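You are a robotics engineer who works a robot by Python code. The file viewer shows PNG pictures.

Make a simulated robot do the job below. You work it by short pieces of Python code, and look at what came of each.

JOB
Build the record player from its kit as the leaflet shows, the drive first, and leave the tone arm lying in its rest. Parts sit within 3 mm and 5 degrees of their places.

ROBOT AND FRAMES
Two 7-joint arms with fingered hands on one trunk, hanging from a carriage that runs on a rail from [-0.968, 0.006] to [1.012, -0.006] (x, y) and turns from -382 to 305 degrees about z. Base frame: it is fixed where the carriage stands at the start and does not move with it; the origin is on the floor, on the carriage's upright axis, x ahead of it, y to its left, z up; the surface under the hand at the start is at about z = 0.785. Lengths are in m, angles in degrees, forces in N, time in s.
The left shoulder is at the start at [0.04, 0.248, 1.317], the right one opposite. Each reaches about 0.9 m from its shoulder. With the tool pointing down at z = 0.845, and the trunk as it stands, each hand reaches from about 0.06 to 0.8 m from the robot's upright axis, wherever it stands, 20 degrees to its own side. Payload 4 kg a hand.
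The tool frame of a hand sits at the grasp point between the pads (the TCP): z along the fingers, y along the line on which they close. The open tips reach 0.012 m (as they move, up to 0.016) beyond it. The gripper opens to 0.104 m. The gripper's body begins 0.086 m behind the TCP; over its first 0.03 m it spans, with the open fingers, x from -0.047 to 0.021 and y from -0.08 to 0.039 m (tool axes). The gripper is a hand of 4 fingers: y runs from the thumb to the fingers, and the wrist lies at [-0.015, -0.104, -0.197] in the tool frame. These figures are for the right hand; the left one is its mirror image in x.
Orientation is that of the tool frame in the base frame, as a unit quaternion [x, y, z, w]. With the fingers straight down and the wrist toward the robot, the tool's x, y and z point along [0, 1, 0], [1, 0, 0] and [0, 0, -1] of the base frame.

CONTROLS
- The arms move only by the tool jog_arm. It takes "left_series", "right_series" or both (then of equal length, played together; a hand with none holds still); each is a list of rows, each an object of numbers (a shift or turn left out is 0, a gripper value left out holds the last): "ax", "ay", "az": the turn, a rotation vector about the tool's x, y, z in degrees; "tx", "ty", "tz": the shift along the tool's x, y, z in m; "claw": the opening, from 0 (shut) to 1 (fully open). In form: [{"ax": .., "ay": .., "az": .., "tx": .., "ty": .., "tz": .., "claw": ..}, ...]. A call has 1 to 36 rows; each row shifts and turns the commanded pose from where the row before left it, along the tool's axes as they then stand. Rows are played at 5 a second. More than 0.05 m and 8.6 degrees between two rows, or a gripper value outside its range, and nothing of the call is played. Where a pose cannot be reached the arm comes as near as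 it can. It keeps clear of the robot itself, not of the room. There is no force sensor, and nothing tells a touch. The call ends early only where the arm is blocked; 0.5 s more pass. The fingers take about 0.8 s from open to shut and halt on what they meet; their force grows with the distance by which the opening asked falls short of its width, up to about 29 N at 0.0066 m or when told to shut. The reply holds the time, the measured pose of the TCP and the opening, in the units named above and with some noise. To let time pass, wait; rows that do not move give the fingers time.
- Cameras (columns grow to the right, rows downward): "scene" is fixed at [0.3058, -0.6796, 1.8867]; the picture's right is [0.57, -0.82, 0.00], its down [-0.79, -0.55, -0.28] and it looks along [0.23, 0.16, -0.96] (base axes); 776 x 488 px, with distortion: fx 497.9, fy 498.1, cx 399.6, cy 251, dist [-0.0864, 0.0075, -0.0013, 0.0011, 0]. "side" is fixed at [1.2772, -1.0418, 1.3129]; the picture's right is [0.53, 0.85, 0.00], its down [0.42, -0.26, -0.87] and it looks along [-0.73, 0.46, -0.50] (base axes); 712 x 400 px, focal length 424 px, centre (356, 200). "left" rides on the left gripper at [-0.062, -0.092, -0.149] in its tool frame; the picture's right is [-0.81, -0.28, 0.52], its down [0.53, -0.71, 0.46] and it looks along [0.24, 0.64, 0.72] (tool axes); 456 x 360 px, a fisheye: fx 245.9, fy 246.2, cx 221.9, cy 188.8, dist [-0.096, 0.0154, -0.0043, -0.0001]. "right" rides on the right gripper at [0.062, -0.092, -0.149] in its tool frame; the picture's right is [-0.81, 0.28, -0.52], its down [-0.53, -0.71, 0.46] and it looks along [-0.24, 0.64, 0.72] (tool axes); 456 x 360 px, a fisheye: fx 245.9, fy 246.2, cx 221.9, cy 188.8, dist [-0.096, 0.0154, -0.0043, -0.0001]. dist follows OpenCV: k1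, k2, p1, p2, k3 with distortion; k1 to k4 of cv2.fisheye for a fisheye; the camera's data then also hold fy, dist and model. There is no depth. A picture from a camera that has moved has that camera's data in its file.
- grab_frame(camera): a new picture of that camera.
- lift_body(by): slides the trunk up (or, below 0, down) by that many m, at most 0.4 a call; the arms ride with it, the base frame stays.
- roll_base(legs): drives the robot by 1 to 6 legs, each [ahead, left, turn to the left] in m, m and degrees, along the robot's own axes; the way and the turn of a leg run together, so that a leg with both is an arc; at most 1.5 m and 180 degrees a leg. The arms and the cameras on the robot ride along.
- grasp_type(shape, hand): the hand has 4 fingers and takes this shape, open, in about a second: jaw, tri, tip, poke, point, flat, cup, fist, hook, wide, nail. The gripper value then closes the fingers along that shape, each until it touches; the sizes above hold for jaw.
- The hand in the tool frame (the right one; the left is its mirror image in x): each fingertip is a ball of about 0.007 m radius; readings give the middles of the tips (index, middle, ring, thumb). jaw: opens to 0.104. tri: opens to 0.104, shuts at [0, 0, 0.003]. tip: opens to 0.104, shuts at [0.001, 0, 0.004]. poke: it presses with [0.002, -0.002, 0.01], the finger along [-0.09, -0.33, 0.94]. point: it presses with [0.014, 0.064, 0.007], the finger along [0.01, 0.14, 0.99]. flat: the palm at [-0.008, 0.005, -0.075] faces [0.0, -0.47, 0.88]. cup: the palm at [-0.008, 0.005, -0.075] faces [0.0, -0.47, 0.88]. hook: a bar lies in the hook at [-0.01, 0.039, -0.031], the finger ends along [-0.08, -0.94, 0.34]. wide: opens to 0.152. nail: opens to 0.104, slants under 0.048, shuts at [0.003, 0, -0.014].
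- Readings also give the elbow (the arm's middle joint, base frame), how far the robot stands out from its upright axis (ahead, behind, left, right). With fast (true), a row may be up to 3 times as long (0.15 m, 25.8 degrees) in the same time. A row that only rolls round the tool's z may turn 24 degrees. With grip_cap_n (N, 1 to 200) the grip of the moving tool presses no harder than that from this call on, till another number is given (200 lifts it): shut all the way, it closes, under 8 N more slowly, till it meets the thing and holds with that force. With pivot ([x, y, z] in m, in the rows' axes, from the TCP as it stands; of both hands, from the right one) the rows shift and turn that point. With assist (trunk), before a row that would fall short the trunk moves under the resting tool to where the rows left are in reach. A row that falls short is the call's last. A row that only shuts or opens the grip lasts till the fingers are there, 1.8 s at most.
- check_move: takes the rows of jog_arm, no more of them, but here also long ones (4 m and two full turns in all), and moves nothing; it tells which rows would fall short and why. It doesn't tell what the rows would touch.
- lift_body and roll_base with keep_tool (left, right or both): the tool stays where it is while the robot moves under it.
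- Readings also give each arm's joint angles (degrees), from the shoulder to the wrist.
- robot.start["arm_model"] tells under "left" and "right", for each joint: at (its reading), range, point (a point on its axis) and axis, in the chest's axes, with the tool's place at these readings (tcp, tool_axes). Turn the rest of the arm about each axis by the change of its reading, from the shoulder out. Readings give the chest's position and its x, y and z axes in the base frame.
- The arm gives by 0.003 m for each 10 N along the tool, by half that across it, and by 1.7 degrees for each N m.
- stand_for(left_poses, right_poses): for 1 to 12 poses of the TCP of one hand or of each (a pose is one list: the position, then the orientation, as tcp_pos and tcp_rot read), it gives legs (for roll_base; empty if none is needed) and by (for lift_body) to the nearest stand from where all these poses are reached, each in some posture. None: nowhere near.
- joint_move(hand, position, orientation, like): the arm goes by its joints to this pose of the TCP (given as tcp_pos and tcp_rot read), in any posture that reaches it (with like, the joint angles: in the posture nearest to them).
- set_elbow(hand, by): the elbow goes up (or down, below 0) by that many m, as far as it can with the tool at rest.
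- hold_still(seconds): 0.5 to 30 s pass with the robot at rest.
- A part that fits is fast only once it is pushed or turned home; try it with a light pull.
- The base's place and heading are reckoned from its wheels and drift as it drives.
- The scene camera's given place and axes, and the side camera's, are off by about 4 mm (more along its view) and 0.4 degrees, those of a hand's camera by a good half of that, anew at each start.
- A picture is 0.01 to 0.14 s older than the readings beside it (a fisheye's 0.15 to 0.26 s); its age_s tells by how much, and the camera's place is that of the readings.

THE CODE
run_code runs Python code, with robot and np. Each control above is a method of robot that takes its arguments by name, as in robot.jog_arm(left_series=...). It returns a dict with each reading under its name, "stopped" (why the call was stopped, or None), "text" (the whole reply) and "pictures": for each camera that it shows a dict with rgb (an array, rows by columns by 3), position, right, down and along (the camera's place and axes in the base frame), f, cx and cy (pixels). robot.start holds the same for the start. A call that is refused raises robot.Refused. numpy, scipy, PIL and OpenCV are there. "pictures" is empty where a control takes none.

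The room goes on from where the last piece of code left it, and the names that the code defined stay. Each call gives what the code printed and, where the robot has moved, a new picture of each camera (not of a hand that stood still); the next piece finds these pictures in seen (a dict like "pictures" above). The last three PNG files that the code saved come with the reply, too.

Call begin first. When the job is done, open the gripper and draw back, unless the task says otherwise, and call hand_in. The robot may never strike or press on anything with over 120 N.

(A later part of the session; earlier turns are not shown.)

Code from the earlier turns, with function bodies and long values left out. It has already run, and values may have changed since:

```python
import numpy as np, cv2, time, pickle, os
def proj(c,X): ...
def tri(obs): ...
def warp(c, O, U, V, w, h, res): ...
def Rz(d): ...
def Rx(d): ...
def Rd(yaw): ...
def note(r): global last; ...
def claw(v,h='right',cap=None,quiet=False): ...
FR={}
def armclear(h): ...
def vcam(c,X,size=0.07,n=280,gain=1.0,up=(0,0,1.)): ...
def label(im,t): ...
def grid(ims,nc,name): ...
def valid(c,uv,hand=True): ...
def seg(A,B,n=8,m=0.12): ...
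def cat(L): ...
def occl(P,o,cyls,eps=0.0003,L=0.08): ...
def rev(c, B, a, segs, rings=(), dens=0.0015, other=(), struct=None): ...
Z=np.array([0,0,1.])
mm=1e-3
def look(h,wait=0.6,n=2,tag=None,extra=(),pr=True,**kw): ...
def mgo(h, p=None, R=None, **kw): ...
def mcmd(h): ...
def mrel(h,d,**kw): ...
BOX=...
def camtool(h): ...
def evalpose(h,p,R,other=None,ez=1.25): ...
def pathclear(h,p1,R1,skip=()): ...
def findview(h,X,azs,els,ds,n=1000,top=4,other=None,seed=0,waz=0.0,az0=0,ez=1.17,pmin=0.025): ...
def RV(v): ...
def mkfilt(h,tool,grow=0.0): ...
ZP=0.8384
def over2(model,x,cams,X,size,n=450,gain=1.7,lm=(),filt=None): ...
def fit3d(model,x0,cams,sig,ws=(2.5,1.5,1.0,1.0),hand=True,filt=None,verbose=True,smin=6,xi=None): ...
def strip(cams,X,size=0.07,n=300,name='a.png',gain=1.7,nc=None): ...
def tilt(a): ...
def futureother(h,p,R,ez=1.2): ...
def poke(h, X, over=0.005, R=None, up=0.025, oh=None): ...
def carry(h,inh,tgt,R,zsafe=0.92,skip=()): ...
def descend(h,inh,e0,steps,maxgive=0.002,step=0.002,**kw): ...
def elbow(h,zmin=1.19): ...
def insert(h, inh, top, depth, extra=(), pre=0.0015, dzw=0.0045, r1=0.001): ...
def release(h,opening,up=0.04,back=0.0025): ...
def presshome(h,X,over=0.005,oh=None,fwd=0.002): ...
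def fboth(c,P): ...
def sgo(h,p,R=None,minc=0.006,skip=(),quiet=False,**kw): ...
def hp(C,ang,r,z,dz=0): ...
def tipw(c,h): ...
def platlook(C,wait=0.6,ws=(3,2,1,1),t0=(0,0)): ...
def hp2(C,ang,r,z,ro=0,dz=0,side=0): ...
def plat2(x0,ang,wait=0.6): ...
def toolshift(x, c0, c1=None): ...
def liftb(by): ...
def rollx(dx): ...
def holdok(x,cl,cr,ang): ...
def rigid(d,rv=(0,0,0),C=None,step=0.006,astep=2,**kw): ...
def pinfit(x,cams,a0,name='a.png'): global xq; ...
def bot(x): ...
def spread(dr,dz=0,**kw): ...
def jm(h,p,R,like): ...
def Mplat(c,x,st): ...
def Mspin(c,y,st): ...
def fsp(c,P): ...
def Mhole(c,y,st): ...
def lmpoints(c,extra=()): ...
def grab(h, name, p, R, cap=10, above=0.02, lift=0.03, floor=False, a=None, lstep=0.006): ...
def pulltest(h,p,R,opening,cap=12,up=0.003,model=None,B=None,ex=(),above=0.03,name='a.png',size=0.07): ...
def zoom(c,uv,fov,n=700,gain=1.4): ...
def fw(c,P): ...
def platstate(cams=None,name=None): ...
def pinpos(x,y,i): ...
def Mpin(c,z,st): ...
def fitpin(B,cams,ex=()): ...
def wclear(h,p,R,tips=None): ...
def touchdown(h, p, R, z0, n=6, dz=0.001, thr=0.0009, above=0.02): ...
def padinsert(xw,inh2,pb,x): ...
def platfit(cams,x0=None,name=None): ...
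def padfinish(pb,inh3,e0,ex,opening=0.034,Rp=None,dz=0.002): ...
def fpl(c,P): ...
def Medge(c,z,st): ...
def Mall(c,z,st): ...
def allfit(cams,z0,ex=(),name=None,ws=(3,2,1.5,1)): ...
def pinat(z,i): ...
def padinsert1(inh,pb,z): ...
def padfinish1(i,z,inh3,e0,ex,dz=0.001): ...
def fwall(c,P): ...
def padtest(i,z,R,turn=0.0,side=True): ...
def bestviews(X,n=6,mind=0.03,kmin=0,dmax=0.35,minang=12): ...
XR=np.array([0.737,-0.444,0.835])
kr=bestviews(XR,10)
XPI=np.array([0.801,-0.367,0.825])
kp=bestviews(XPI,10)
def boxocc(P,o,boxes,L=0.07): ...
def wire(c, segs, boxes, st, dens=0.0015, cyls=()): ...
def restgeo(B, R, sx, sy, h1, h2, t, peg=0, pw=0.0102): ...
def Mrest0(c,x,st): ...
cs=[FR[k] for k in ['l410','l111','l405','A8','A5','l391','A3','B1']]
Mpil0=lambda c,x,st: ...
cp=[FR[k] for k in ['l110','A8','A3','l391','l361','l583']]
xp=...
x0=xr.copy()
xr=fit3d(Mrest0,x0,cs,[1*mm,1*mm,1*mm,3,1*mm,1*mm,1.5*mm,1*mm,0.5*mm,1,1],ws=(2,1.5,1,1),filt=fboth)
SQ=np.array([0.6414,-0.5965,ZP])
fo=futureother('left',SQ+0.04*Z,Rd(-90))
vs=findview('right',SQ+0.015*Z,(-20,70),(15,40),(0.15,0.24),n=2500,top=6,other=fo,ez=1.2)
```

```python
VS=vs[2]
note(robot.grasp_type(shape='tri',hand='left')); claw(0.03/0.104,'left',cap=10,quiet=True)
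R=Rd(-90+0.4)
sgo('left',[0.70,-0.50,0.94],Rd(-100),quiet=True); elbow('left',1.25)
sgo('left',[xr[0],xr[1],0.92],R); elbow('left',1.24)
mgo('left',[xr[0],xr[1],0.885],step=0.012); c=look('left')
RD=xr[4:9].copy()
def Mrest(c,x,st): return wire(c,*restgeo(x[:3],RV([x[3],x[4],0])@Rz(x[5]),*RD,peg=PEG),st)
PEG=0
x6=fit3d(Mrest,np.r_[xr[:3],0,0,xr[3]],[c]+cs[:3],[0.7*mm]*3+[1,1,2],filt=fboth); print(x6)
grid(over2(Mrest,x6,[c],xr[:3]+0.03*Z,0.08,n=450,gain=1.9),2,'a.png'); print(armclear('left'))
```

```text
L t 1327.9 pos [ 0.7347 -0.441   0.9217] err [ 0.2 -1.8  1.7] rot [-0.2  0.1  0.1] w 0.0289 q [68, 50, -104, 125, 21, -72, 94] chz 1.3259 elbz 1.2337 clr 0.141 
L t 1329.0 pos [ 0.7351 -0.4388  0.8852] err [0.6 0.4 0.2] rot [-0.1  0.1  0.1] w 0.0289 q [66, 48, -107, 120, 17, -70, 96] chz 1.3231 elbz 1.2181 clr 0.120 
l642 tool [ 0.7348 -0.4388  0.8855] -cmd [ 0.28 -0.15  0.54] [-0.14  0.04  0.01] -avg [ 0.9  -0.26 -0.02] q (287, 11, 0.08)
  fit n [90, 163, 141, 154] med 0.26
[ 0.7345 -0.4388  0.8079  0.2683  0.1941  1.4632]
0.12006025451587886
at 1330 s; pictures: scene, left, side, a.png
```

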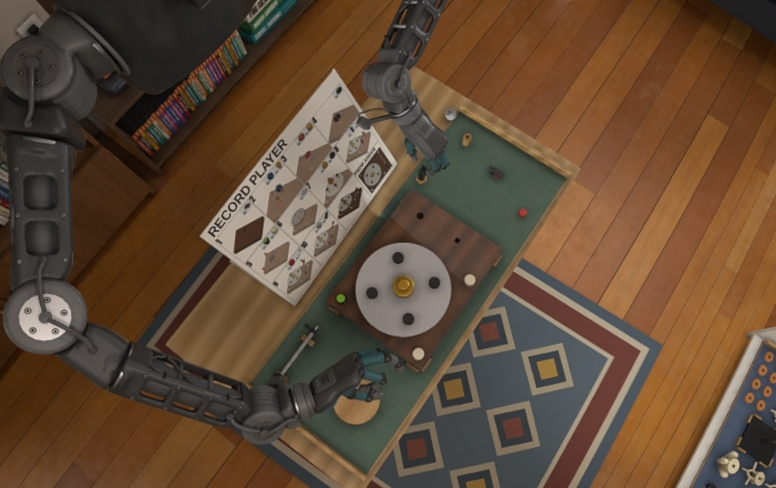

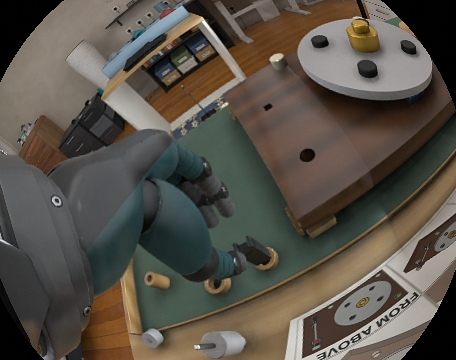

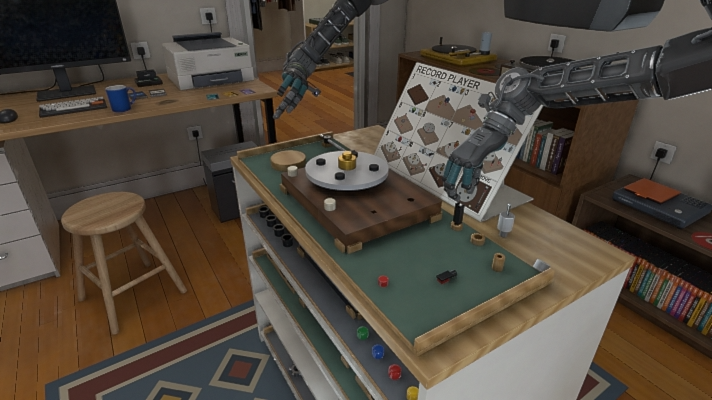

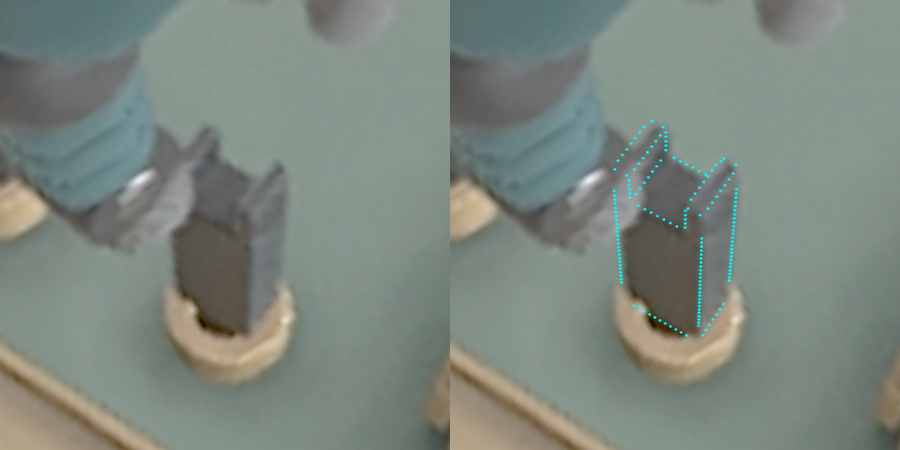

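```python
R=Rd(-90+0.9)
c0,c1,c2=grab('left','',np.r_[x6[:2],0.8315]+0.0007*R[:,1],R,cap=12,above=0.03,lift=0.03,lstep=0.004)
print(armclear('left'))
def fit6(model,h,inh6,cams,sp=0.001,st=2,sy=2,ws=(2.5,1.5,1,1),size=0.08,zc=0.015,name='a.png',lm=(),n=380,gain=1.9,grow=-0.0015):
    # inh6=(point, rotation) in the tool frame
    p,R=cams[0]['tool']; Q=R@inh6[1]; t=tilt(Q[:,2]); Y=RV([t[0],t[1],0]).T@Q; x0=np.r_[p+R@inh6[0],t,np.degrees(np.arctan2(Y[1,0],Y[0,0]))]
    fl=mkfilt(h,(p,R),grow); x=fit3d(model,x0,cams,[sp]*3+[st,st,sy],hand=False,filt=fl,ws=ws)
    new=(R.T@(x[:3]-p),R.T@RV([x[3],x[4],0])@Rz(x[5]))
    print(cams[0]['tag'],'part',x[:3],'tilt/yaw',x[3:].round(1),'in hand',(new[0]*1e3).round(1),'tool-cmd',((p-cams[0]['cmd'][0])*1e3).round(1),[c['q'] for c in cams if 'q' in c])
    if name: grid(over2(model,x,cams,x[:3]+zc*Z,size,n=n,lm=lm,filt=fl,gain=gain),2*len(cams),name)
    return x,new
p,Rt=c1['tool']; inh6=(Rt.T@(x6[:3]-p),Rt.T@RV([x6[3],x6[4],0])@Rz(0.9)); print((inh6[0]*1e3).round(1))
xx,inh6=fit6(Mrest,'left',inh6,[c2],n=450)
strip([c0,c1,c2],lambda c:c['tool'][0]-0.007*Z,0.09,400,'b.png',1.8)
```

```text
l645 servo err [-0.33 -0.16 -0.78] (275, 8, 0.06)
l646 tool [ 0.7338 -0.4389  0.8313] -cmd [-0.54 -0.24  0.71] [-0.23 -0.    0.02] -avg [-0.3  -0.58  0.38] q (274, 8, 0.08)
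shut 0.011 [[-0.0081, 0.0118, 0.003], [0.0093, 0.0111, 0.0038], [0.0252, -0.0074, -0.0623], [-0.0019, -0.0104, 0.0019]]
L t 1339.1 pos [ 0.7346 -0.4389  0.8635] err [0.2 0.3 2.9] rot [-0.2 -0.   0. ] w 0.011 q [63, 46, -108, 117, 14, -68, 98] chz 1.3263 elbz 1.205 clr 0.109 
w 0.0109 [[-0.0081, 0.0118, 0.003], [0.0093, 0.0111, 0.0038], [0.0244, -0.0048, -0.0662], [-0.0001, -0.0108, 0.0019]]
0.10936278170469403
[ 0.7 -0.5 23.7]
  fit n [72] med 0.24
l648 part [ 0.7358 -0.4396  0.839 ] tilt/yaw [ 0.  -1.1  1.7] in hand [ 1.5  0.1 23.2] tool-cmd [-0.  -0.7  1.6] [(275, 10, 0.06)]
at 1340 s; pictures: scene, left, side, a.png, b.png
```

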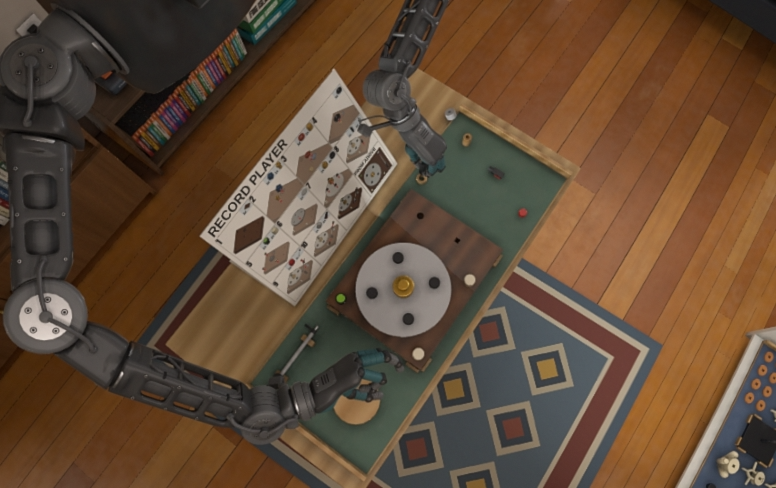

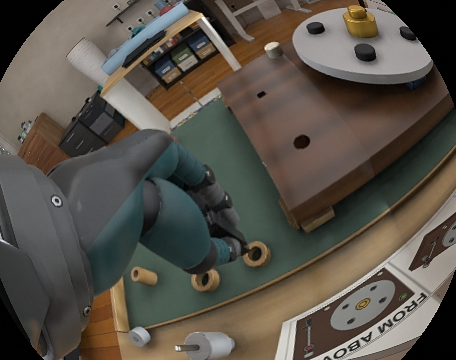

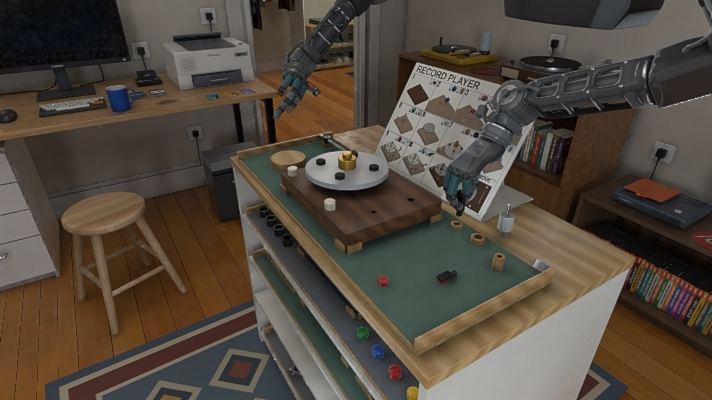

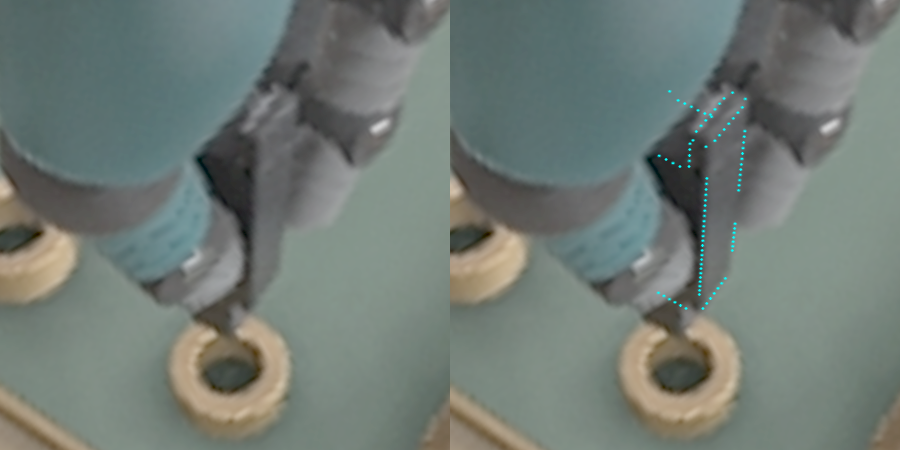

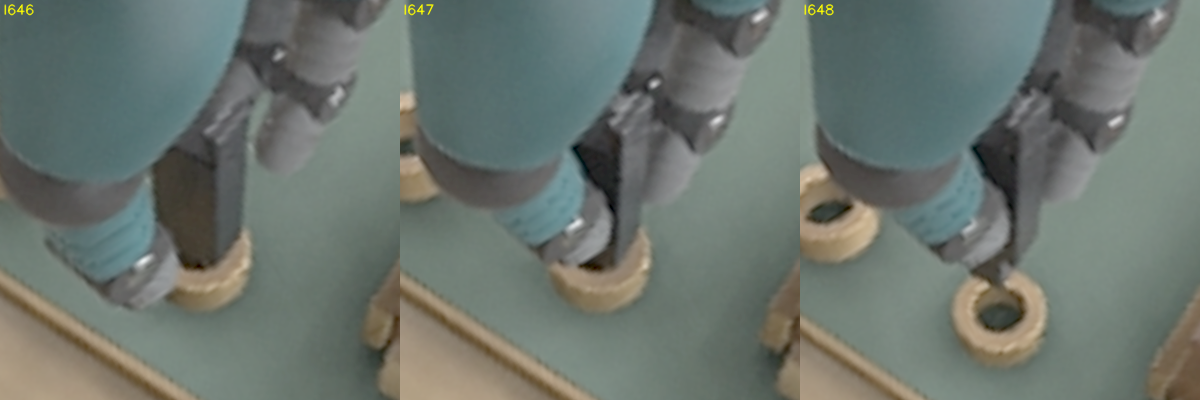

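```python
mgo('left',np.r_[mcmd('left')[0][:2],0.925],step=0.012,quiet=True)
R=Rd(-90-0.5-0.3)
sgo('left',[0.68,-0.53,0.925],R,quiet=True)
sgo('right',VS[0]+[-0.05,0,0.03],VS[1],quiet=True); sgo('right',*VS)
carry('left',inh6,SQ+0.024*Z,R,zsafe=0.925)
PEG=0.0125; ex=[(SQ+0.03*Z,0.013),(SQ+0.05*Z,0.013),(SQ+0.015*Z,0.008)]
cams=[look('left',extra=ex),look('right',wait=0,extra=ex)]
xx,inh6b=fit6(Mrest,'left',inh6,cams,zc=0.003,lm=('sq',))
```

```text
R t 1346.3 pos [ 0.58   -0.7064  0.9621] err [-0.3  2.   0. ] rot [-0.   0.2 -0.2] w 0.0566 q [67, 25, -101, 60, 30, 25, -2] chz 1.3259 elbz 1.201 clr 0.188 
L t 1348.2 pos [ 0.6405 -0.5969  0.8859] err [ 0.6 -0.   0.3] rot [ 0.1 -0.   0.2] w 0.0093 q [69, 23, -100, 84, 33, -60, 83] chz 1.3246 elbz 1.2107 clr 0.240 
l649 tool [ 0.6417 -0.5972  0.8868] -cmd [ 1.8  -0.82  1.17] [-0.06  0.02  0.19] -avg [ 0.52  0.01 -0.2 ] q (227, 0, 0.09)
r650 tool [ 0.5813 -0.706   0.963 ] -cmd [1.07 1.9  0.88] [-0.03  0.16 -0.16] -avg [0.5  0.33 0.04] q (179, 0, 0.1)
  fit n [85, 117] med 0.21
l649 part [ 0.6431 -0.5966  0.8638] tilt/yaw [ 0.2 -1.1  2.7] in hand [ 1.4 -0.7 23. ] tool-cmd [ 1.8 -0.8  1.2] [(227, 0, 0.09), (179, 0, 0.1)]
at 1349 s; pictures: scene, right, left, side, a.png
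```

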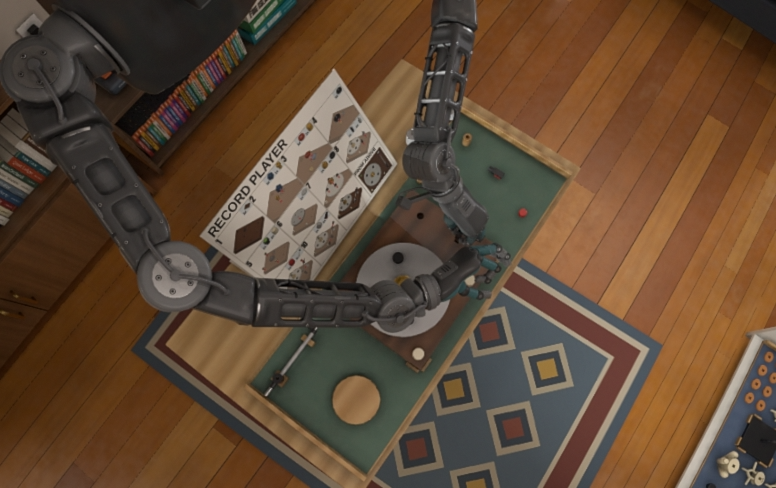

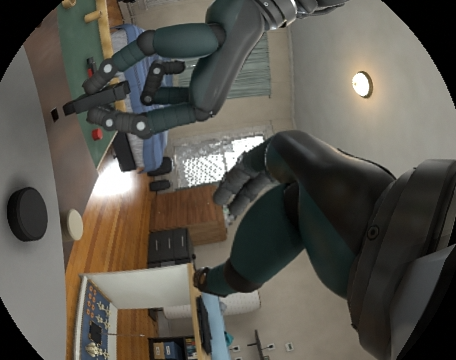

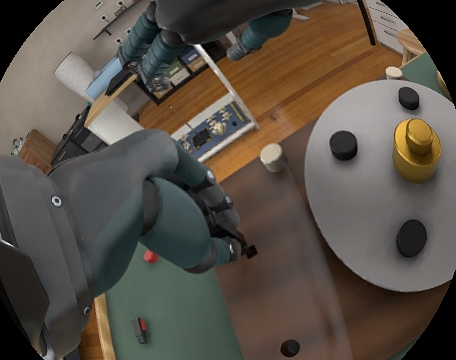

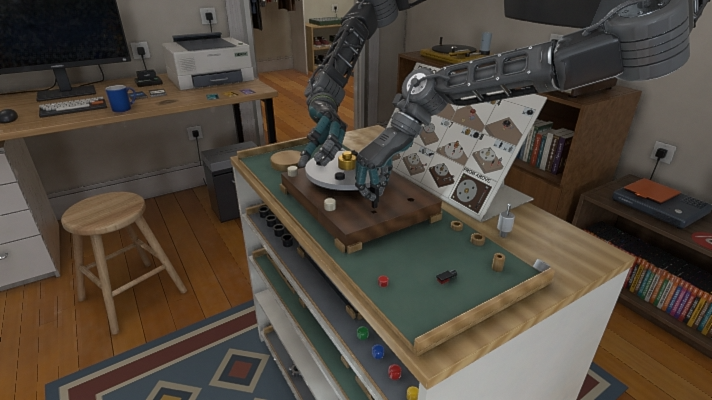

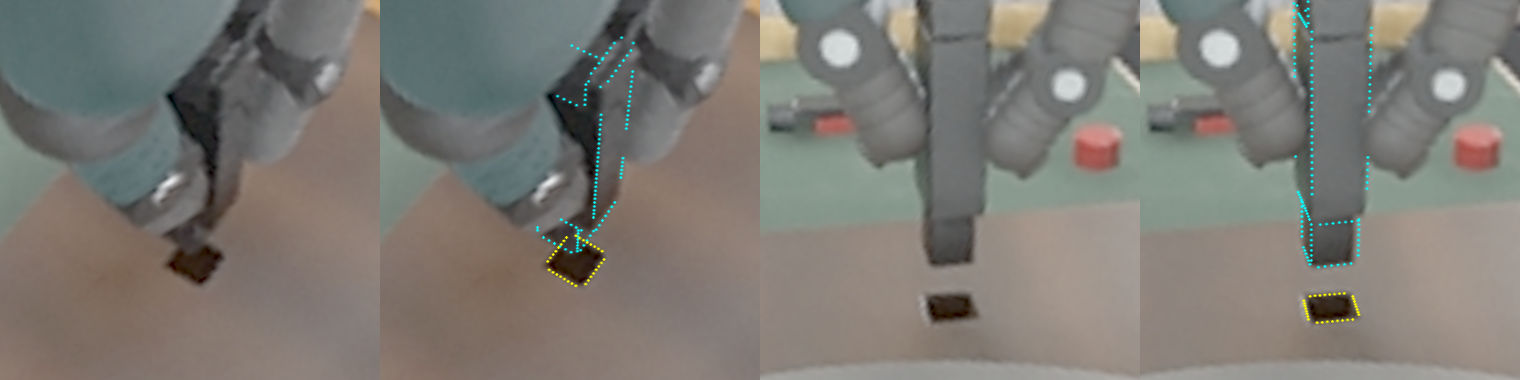

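```python
RD[0]=0.0172; RD[1]=0.0110
xx,inh6b=fit6(Mrest,'left',inh6,cams,zc=0.003,name=None)
def correct6(h,x,tgt,yaw,ref=np.zeros(3),gt=1.0,gy=1.0,step=0.004):
    # turn the part upright/to yaw, and bring its point ref (part axes) to tgt
    p,R=mcmd(h); Q=Rz((yaw-x[5])*gy)@RV([-x[3]*gt,-x[4]*gt,0]); P=x[:3]+RV([x[3],x[4],0])@Rz(x[5])@np.asarray(ref)
    return mgo(h,np.asarray(tgt)+Q@(p-P),Q@R,step=step,quiet=True)
ref=np.array([0,0,-PEG])
correct6('left',xx,SQ+0.004*Z,-0.5,ref,gt=0.8,gy=0.6)
ex=[(SQ+0.022*Z,0.013),(SQ+0.042*Z,0.013),(SQ+0.006*Z,0.009)]
cams=[look('left',extra=ex),look('right',wait=0,extra=ex)]
xx,inh6b=fit6(Mrest,'left',inh6b,cams,zc=-0.003,lm=('sq',),size=0.055)
print('peg tip - hole',((xx[:3]+RV([xx[3],xx[4],0])@ref-SQ)*1e3).round(2))
```

```text
fit n [87, 120] med 0.23
l649 part [ 0.643  -0.5965  0.8637] tilt/yaw [-0.1 -1.1  2.7] in hand [ 1.3 -0.7 23. ] tool-cmd [ 1.8 -0.8  1.2] [(227, 0, 0.09), (179, 0, 0.1)]
l651 tool [ 0.6399 -0.5969  0.8785] -cmd [ 1.33 -0.71  1.65] [-0.26  0.19  0.18] -avg [ 0.39 -0.5   0.45] q (216, 0, 0.08)
r652 tool [ 0.5814 -0.7062  0.963 ] -cmd [1.1  1.67 0.95] [-0.01  0.14 -0.16] -avg [0.52 0.1  0.12] q (124, 0, 0.1)
  fit n [83, 124] med 0.25
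l651 part [ 0.6408 -0.5968  0.8549] tilt/yaw [-0.5  1.   1.5] in hand [ 1.3 -0.2 23.6] tool-cmd [ 1.3 -0.7  1.7] [(216, 0, 0.08), (124, 0, 0.1)]
peg tip - hole [-0.85 -0.44  3.98]
at 1350 s; pictures: scene, left, side, a.png
```

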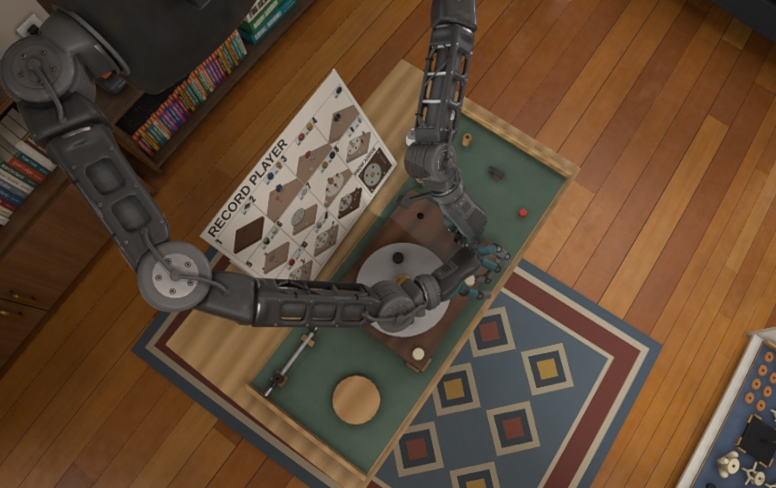

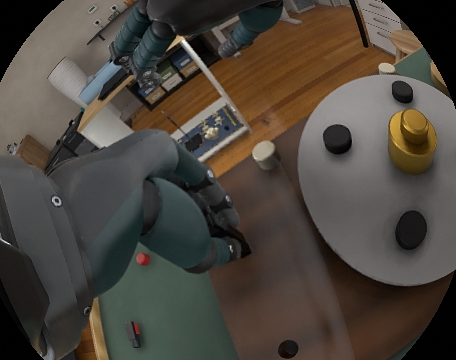

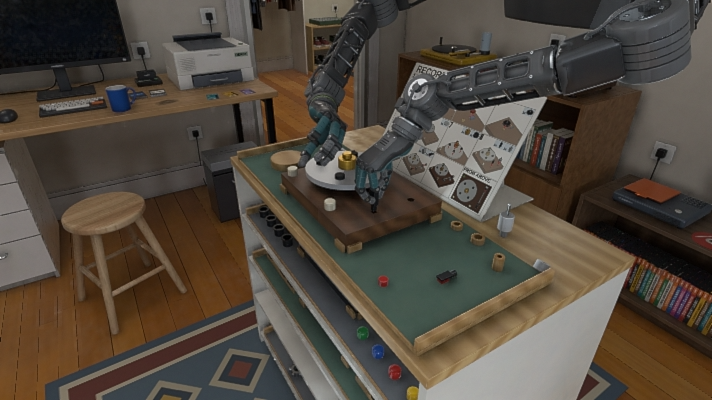

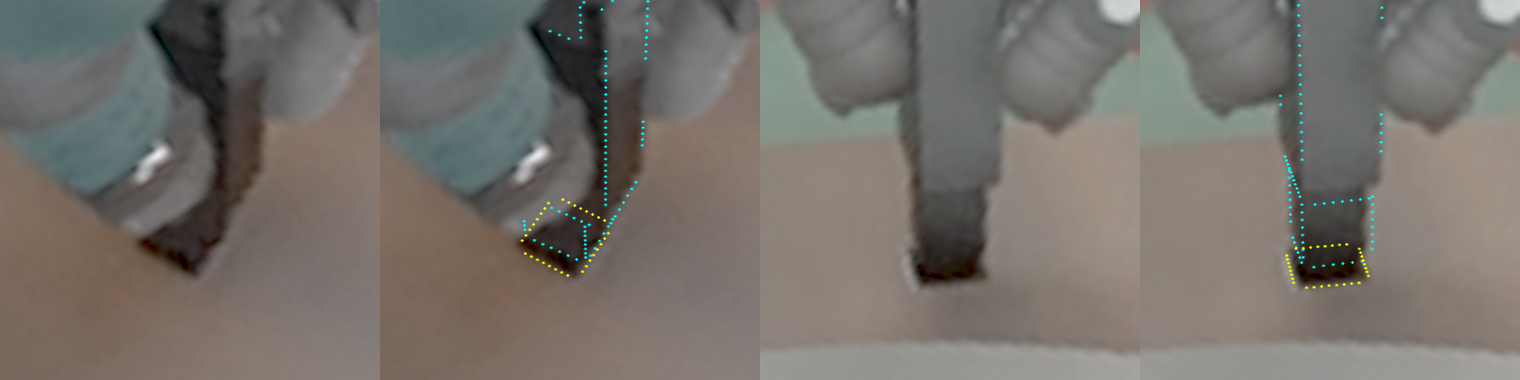

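```python
xa,inhA=fit6(Mrest,'left',inh6,[FR['l649'],FR['r650']],name=None)
tipin=(0.6*(inhA[0]+inhA[1]@ref)+0.4*(inh6b[0]+inh6b[1]@ref),inhA[1][:,2]); print((tipin[0]*1e3).round(2))
e0,ok,c,c2=insert('left',tipin,SQ,0.0125,extra=ex,pre=0.001,dzw=0.005,r1=0.001); print(ok)
cams=[look('left',extra=ex),look('right',wait=0,extra=ex)]
xx,inh6c=fit6(Mrest,'left',inhA,cams,zc=0.003,lm=('sq',),size=0.065)
```

```text
fit n [87, 120] med 0.23
l649 part [ 0.643  -0.5965  0.8637] tilt/yaw [-0.1 -1.1  2.7] in hand [ 1.3 -0.7 23. ] tool-cmd [ 1.8 -0.8  1.2] [(227, 0, 0.09), (179, 0, 0.1)]
[ 1.44 -0.47 35.75]
l658 align err [ 0.24 -0.46  0.23] tilt [-0.2 -0.1] (229, 0, 0.07)
l659 part(if not slipped) [ 0.6411 -0.596   0.8346] give [-0.5  0.8 -0. ]
True
l660 tool [ 0.6402 -0.5962  0.8704] -cmd [ 0.86 -0.37  1.92] [-0.29  0.08  0.17] -avg [-0.15  0.06 -0.19] q (232, 0, 0.08)
r661 tool [ 0.5814 -0.7062  0.9631] -cmd [1.15 1.71 1.04] [-0.    0.11 -0.15] -avg [0.46 0.17 0.16] q (126, 0, 0.09)
  fit n [67, 124] med 0.24
l660 part [ 0.6414 -0.5964  0.8471] tilt/yaw [-0.7 -0.7  0.1] in hand [ 1.6 -0.  23.3] tool-cmd [ 0.9 -0.4  1.9] [(232, 0, 0.08), (126, 0, 0.09)]
at 1363 s; pictures: scene, left, side, a.png
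```

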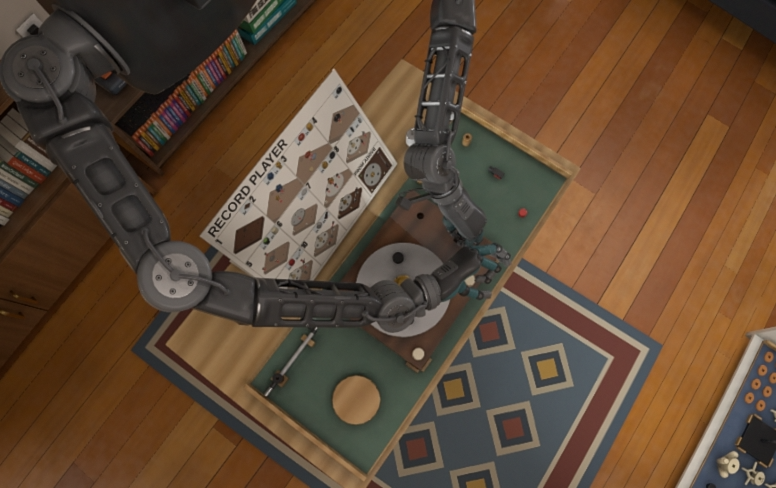

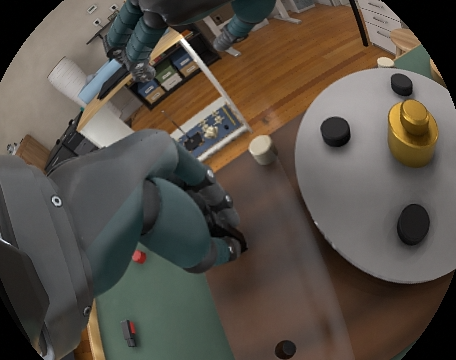

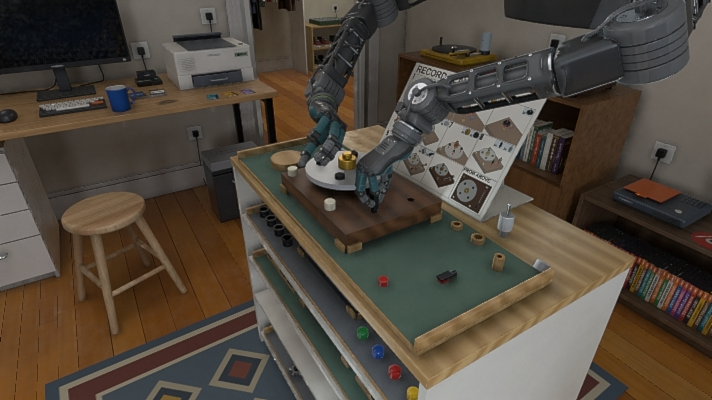

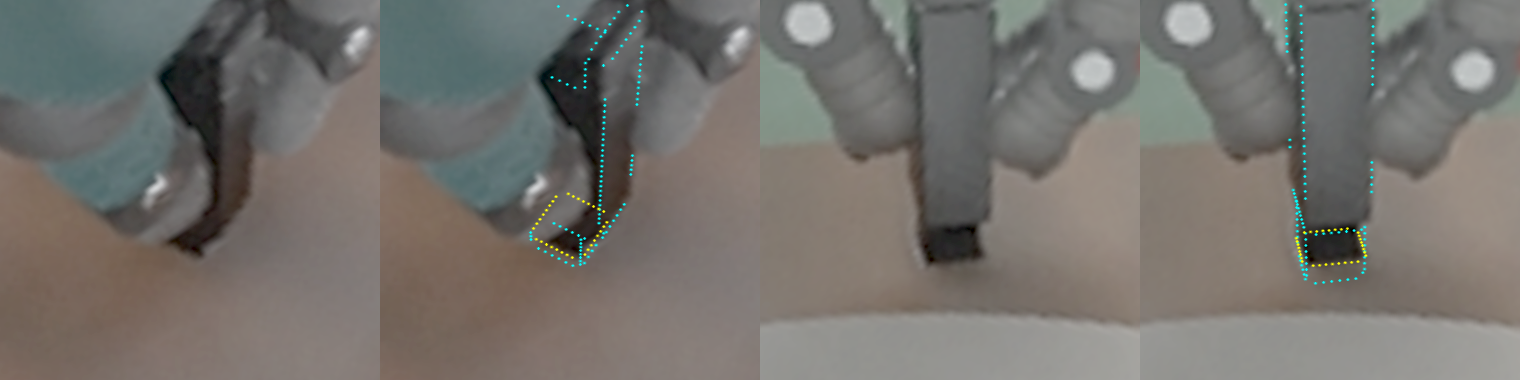

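```python
c,g=descend('left',inh6c,e0,[0.004,0.004,0.002,0.002],maxgive=0.0025,extra=ex)
cams=[look('left',extra=ex,wait=0),look('right',wait=0,extra=ex)]
PEG=0; xx,inh6d=fit6(Mrest,'left',inh6c,cams,zc=0.015,size=0.075)
```

```text
l662 part(if not slipped) [ 0.6418 -0.5965  0.843 ] give [-0.1  0.6 -0.1]
l663 part(if not slipped) [ 0.6412 -0.5969  0.8393] give [-0.7  0.3  0.2]
l664 part(if not slipped) [ 0.6411 -0.5968  0.8381] give [-0.8  0.4  1. ]
l665 part(if not slipped) [ 0.6411 -0.5967  0.8373] give [-0.8  0.4  2.3]
l666 tool [ 0.6399 -0.5966  0.8607] -cmd [ 0.58 -0.72  4.21] [-0.29  0.18  0.07] -avg [ 0.59 -0.1   0.22] q (226, 0, 0.07)
r667 tool [ 0.5816 -0.7062  0.9631] -cmd [1.28 1.66 1.03] [-0.02  0.02 -0.17] -avg [0.37 0.23 0.15] q (109, 0, 0.08)
  fit n [65, 95] med 0.23
l666 part [ 0.6419 -0.5969  0.8376] tilt/yaw [-1.1 -1.5  3.1] in hand [ 2.4  0.1 23.1] tool-cmd [ 0.6 -0.7  4.2] [(226, 0, 0.07), (109, 0, 0.08)]
at 1368 s; pictures: scene, left, side, a.png
```

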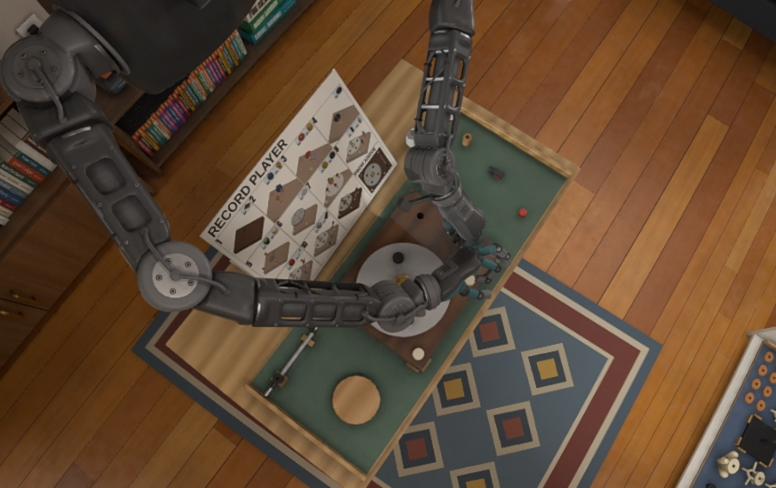

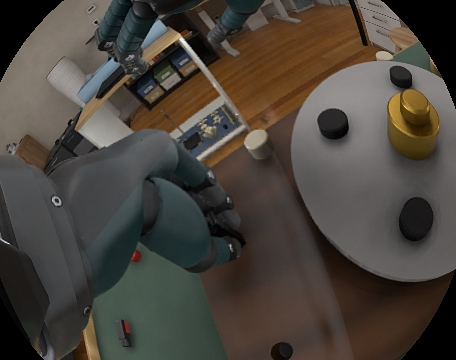

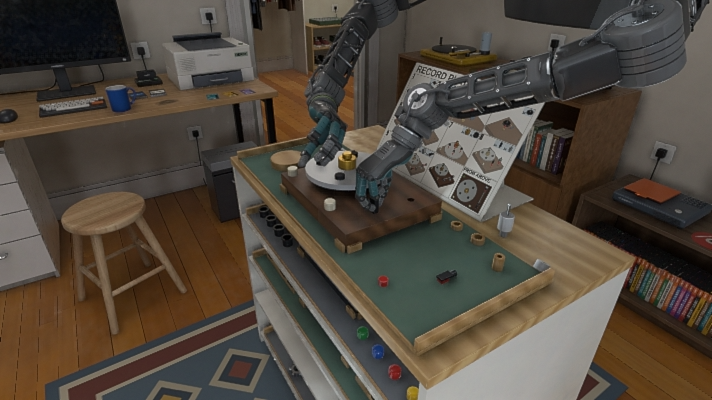

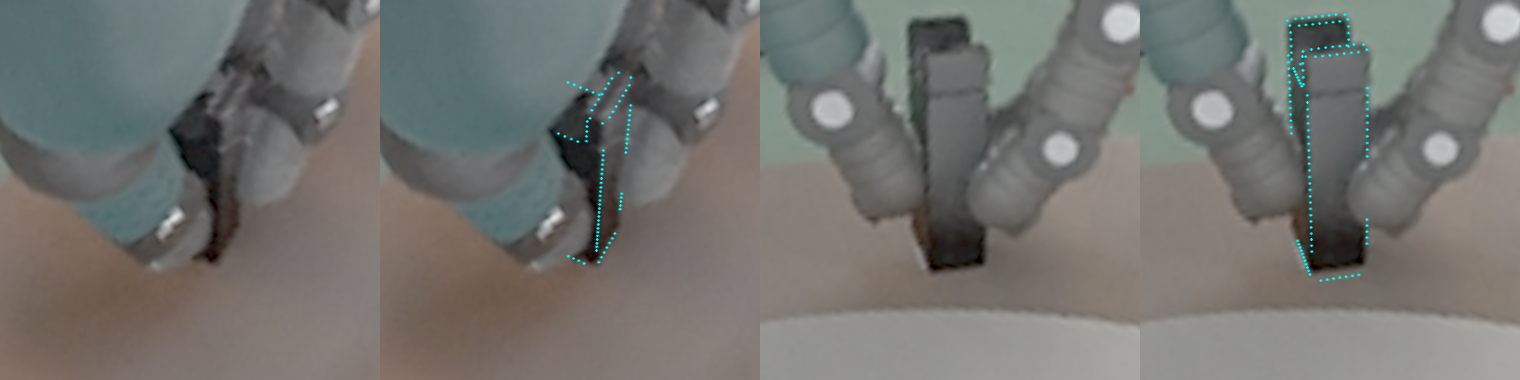

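```python
release('left',0.032,up=0.06,back=0.002)
o=presshome('left',np.r_[SQ[:2],0.8859-0.0023],over=0.0055,oh='right',fwd=0.003)
mrel('left',[0.0,0.0,0.015],quiet=True)
cams=[look('left'),look('right',wait=0)]
xrest=fit3d(Mrest,np.r_[SQ[:2],0.8378,0,0,-0.4],cams,[0.7*mm]*3+[1.5,1.5,2],filt=fboth); print(xrest)
grid(over2(Mrest,xrest,cams,xrest[:3]+0.024*Z,0.075,n=380,gain=1.9,filt=fboth),4,'a.png')
strip([o],np.r_[SQ[:2],0.875],0.075,380,'b.png',1.6)
```

```text
press: tool-p [-0.  -1.5 -3.9] give [-0.  -1.5  1.6] [-0.0022, -0.0006, 0.0035]
l671 tool [ 0.645  -0.5954  0.9471] -cmd [ 0.78 -1.32  1.19] [-0.25  0.11  0.19] -avg [ 0.84 -0.48 -0.2 ] q (260, 0, 0.06)
r672 tool [ 0.5813 -0.7061  0.963 ] -cmd [0.99 1.75 0.87] [-0.    0.1  -0.18] -avg [0.98 0.35 0.41] q (206, 0, 0.09)
  fit n [139, 121] med 0.22
[ 0.6416 -0.5967  0.8378 -0.739  -0.5642  4.1514]
at 1383 s; pictures: scene, left, side, a.png, b.png
```

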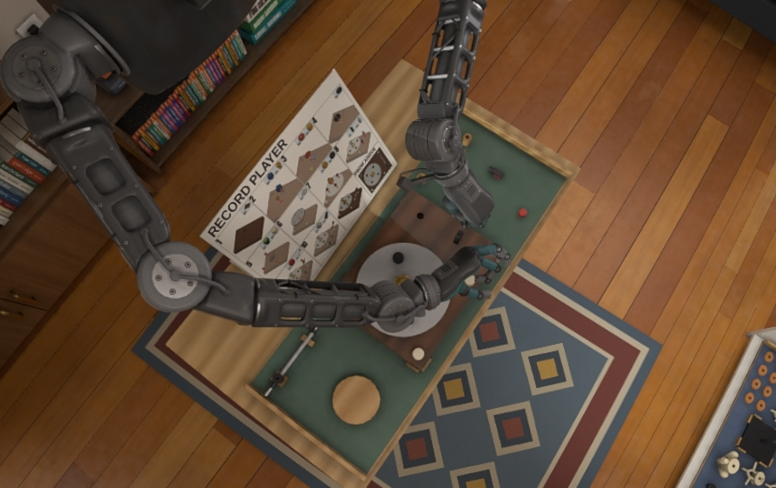

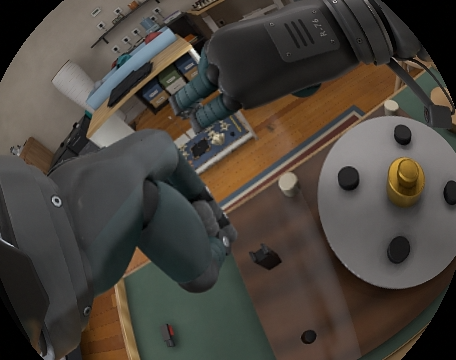

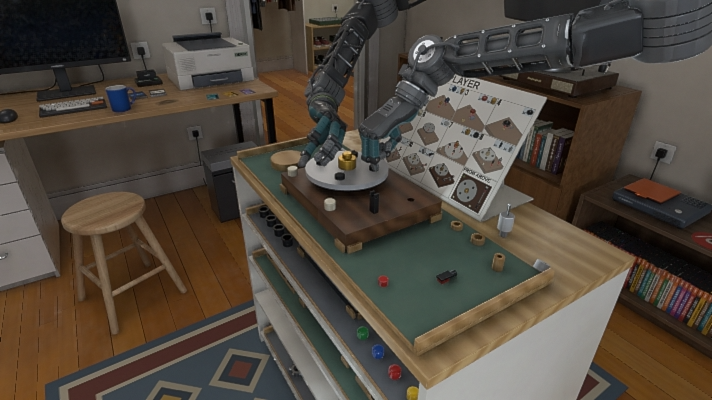

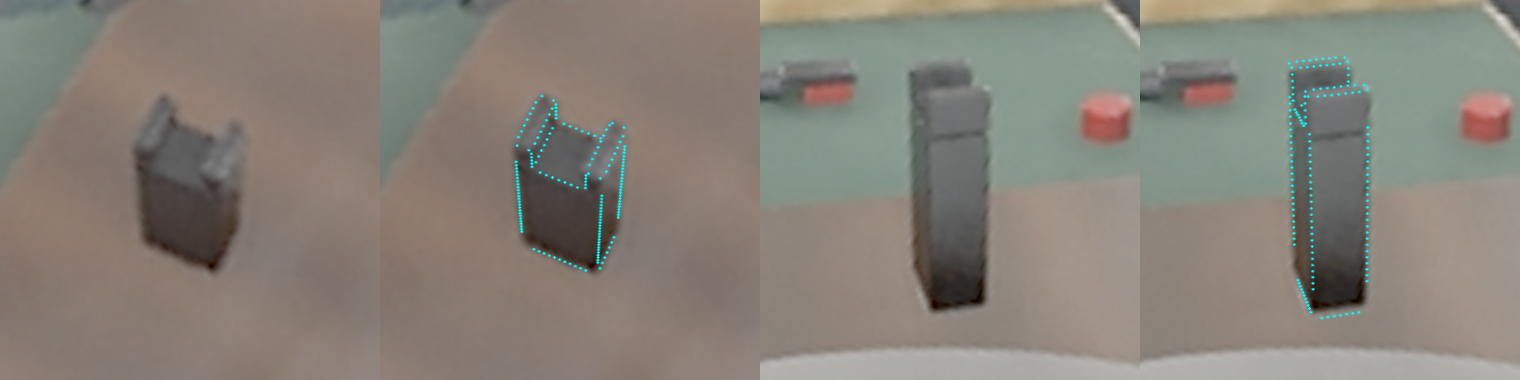

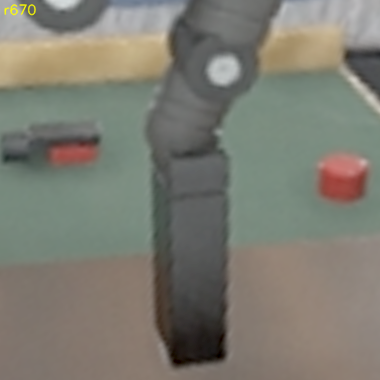

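```python
R=mcmd('left')[1]
o=poke('left',np.r_[SQ[:2],0.8859-0.003]+0.0062*R[:,1],over=0.007,oh='right'); mrel('left',[0.0,0.0,0.025],quiet=True)
cams=[look('left'),look('right',wait=0)]
def Mrest2(c,x,st): return wire(c,*restgeo(x[:3],RV([x[3],x[4],0])@Rz(x[5]),*x[6:11]),st)
x11=fit3d(Mrest2,np.r_[SQ[:2],ZP,0,0,-0.4,RD],cams,[0.7*mm,0.7*mm,0.2*mm,1.5,1.5,3,0.5*mm,0.5*mm,1*mm,1*mm,0.5*mm],filt=fboth); print(x11)
grid(over2(Mrest2,x11,cams,xrest[:3]+0.024*Z,0.075,n=380,gain=1.9,filt=fboth),4,'a.png')
strip([o],np.r_[SQ[:2],0.875],0.075,380,'b.png',1.6)
```

```text
press: tool-p [ 0.3 -1.7 -4.5] give [ 0.3 -1.7  2.5] [-0.0036, -0.0018, 0.0024]
l676 tool [ 0.6437 -0.5978  0.9423] -cmd [ 1.46 -1.59  1.28] [-0.28  0.12  0.17] -avg [ 0.33 -0.1  -0.05] q (257, 0, 0.08)
r677 tool [ 0.5812 -0.706   0.963 ] -cmd [0.95 1.87 0.9 ] [-0.06  0.07 -0.16] -avg [0.95 0.67 0.19] q (204, 0, 0.09)
  fit n [135, 127] med 0.15
[ 0.6415 -0.5966  0.8384 -0.6553 -0.6988  4.2446  0.0173  0.0113  0.0401  0.0478  0.0033]
at 1392 s; pictures: scene, left, side, a.png, b.png
```

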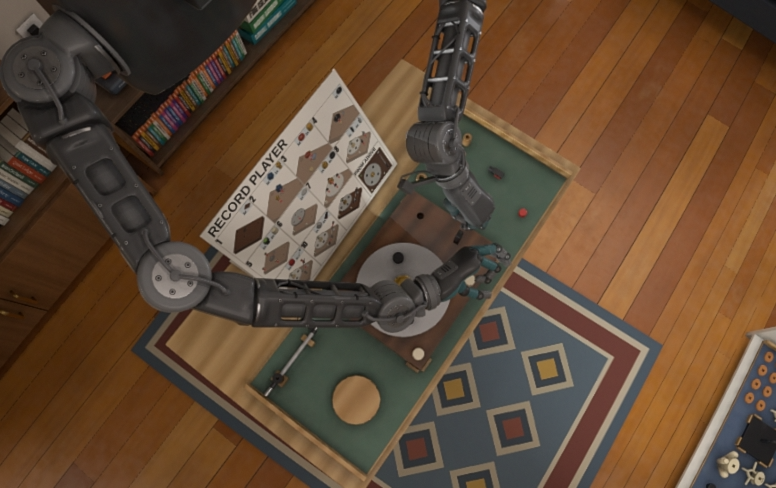

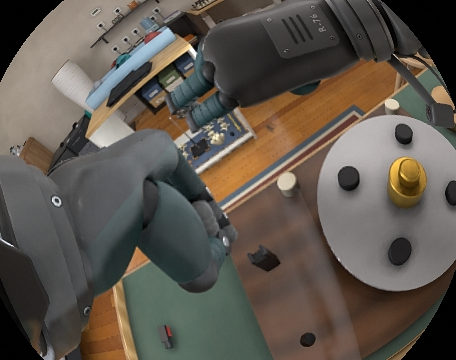

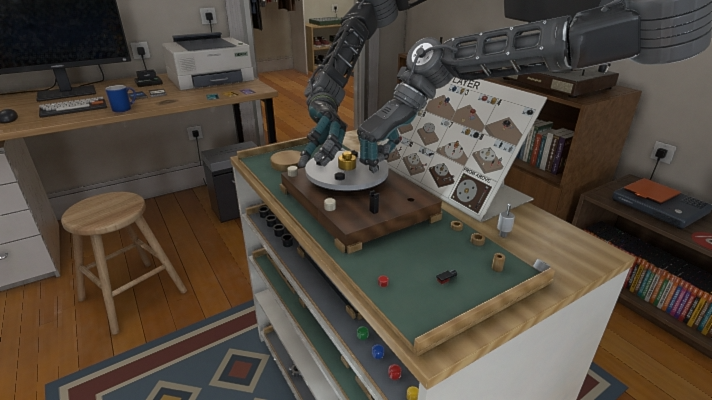

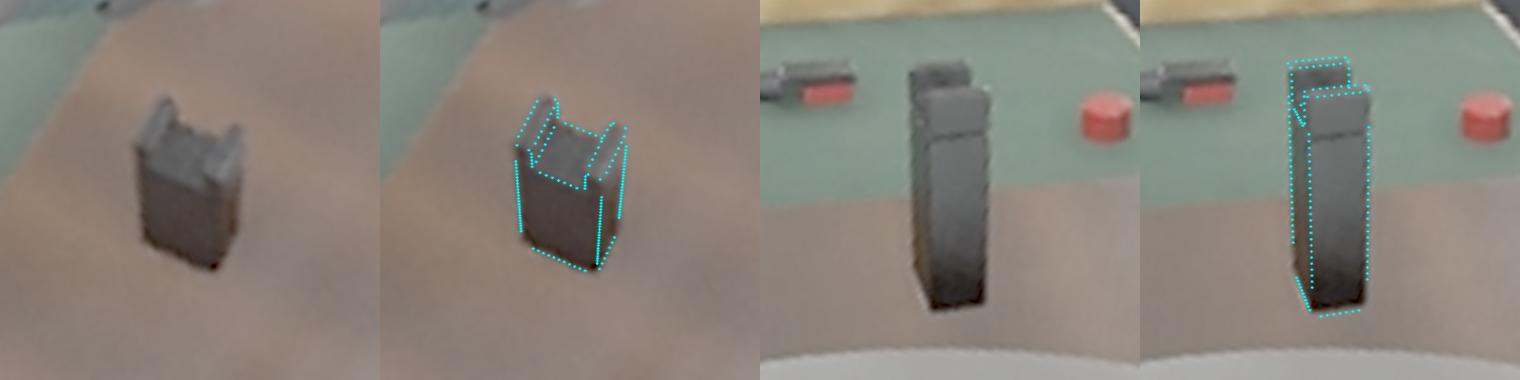

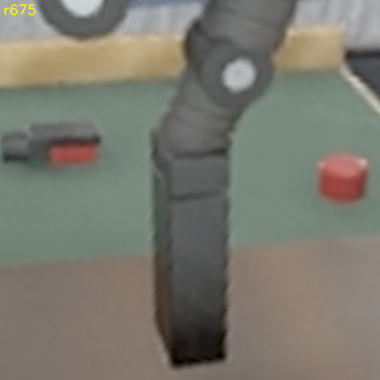

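```python
def camover(h,X,R,dz):
    t,M=camtool(h); return np.asarray(X)+dz*Z-R@t
sgo('right',VS[0]+[-0.07,0,0.01],VS[1],quiet=True)
Rv=Rd(-115)@Rx(12); vv_=[]
for dxy in ((0,0),(0.025,0.0),(0,0.03)):
    p=camover('left',np.r_[SQ[:2]+dxy,0.886],Rv,0.175); print(p,pathclear('left',p,Rv))
    sgo('left',p,Rv,quiet=True); vv_.append(look('left'))
x12=fit3d(Mrest2,x11,vv_,[0.7*mm,0.7*mm,0.2*mm,1.5,1.5,3,0.5*mm,0.5*mm,1*mm,1*mm,0.5*mm],filt=fboth); print(x12)
ims=[]
for c in vv_:
    a=warp(c,np.array([SQ[0]-0.02,SQ[1]+0.02,0.884]),np.array([1.,0,0]),np.array([0,-1.,0]),500,500,0.00008); a=np.clip(a*2.2,0,255).astype(np.uint8).copy()
    for k in range(0,500,50): cv2.line(a,(k,0),(k,499),(0,255,255),1) if k in(150,350) else None; cv2.line(a,(0,k),(499,k),(0,255,255),1) if k in(150,350) else None
    ims.append(a)
grid(ims,3,'a.png')
```

```text
[ 0.6715 -0.6771  0.896 ] (np.float64(0.024), 'plinth', np.float64(0.072))
l678 tool [ 0.6723 -0.6787  0.8958] -cmd [ 0.81 -1.61 -0.17] [-0.2  -0.04 -0.06] -avg [ 0.18 -0.3   0.21] q (394, 0, 0.07)
[ 0.6965 -0.6771  0.896 ] (np.float64(0.024), 'plinth', np.float64(0.079))
l679 tool [ 0.6973 -0.6777  0.8959] -cmd [ 0.85 -0.63 -0.06] [-0.15 -0.01 -0.06] -avg [ 0.47 -0.48  0.55] q (387, 0, 0.06)
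[ 0.6715 -0.6471  0.896 ] (np.float64(0.024), 'plinth', np.float64(0.079))
l680 tool [ 0.6736 -0.6498  0.8963] -cmd [ 2.09 -2.71  0.38] [-0.19 -0.05 -0.02] -avg [ 0.21 -0.82  0.4 ] q (344, 0, 0.06)
  fit n [68, 124, 131] med 0.2
[ 0.6416 -0.5962  0.8385  0.0742 -0.0348  3.838   0.0173  0.0113  0.0403  0.0486  0.0037]
at 1398 s; pictures: scene, right, left, side, a.png
```

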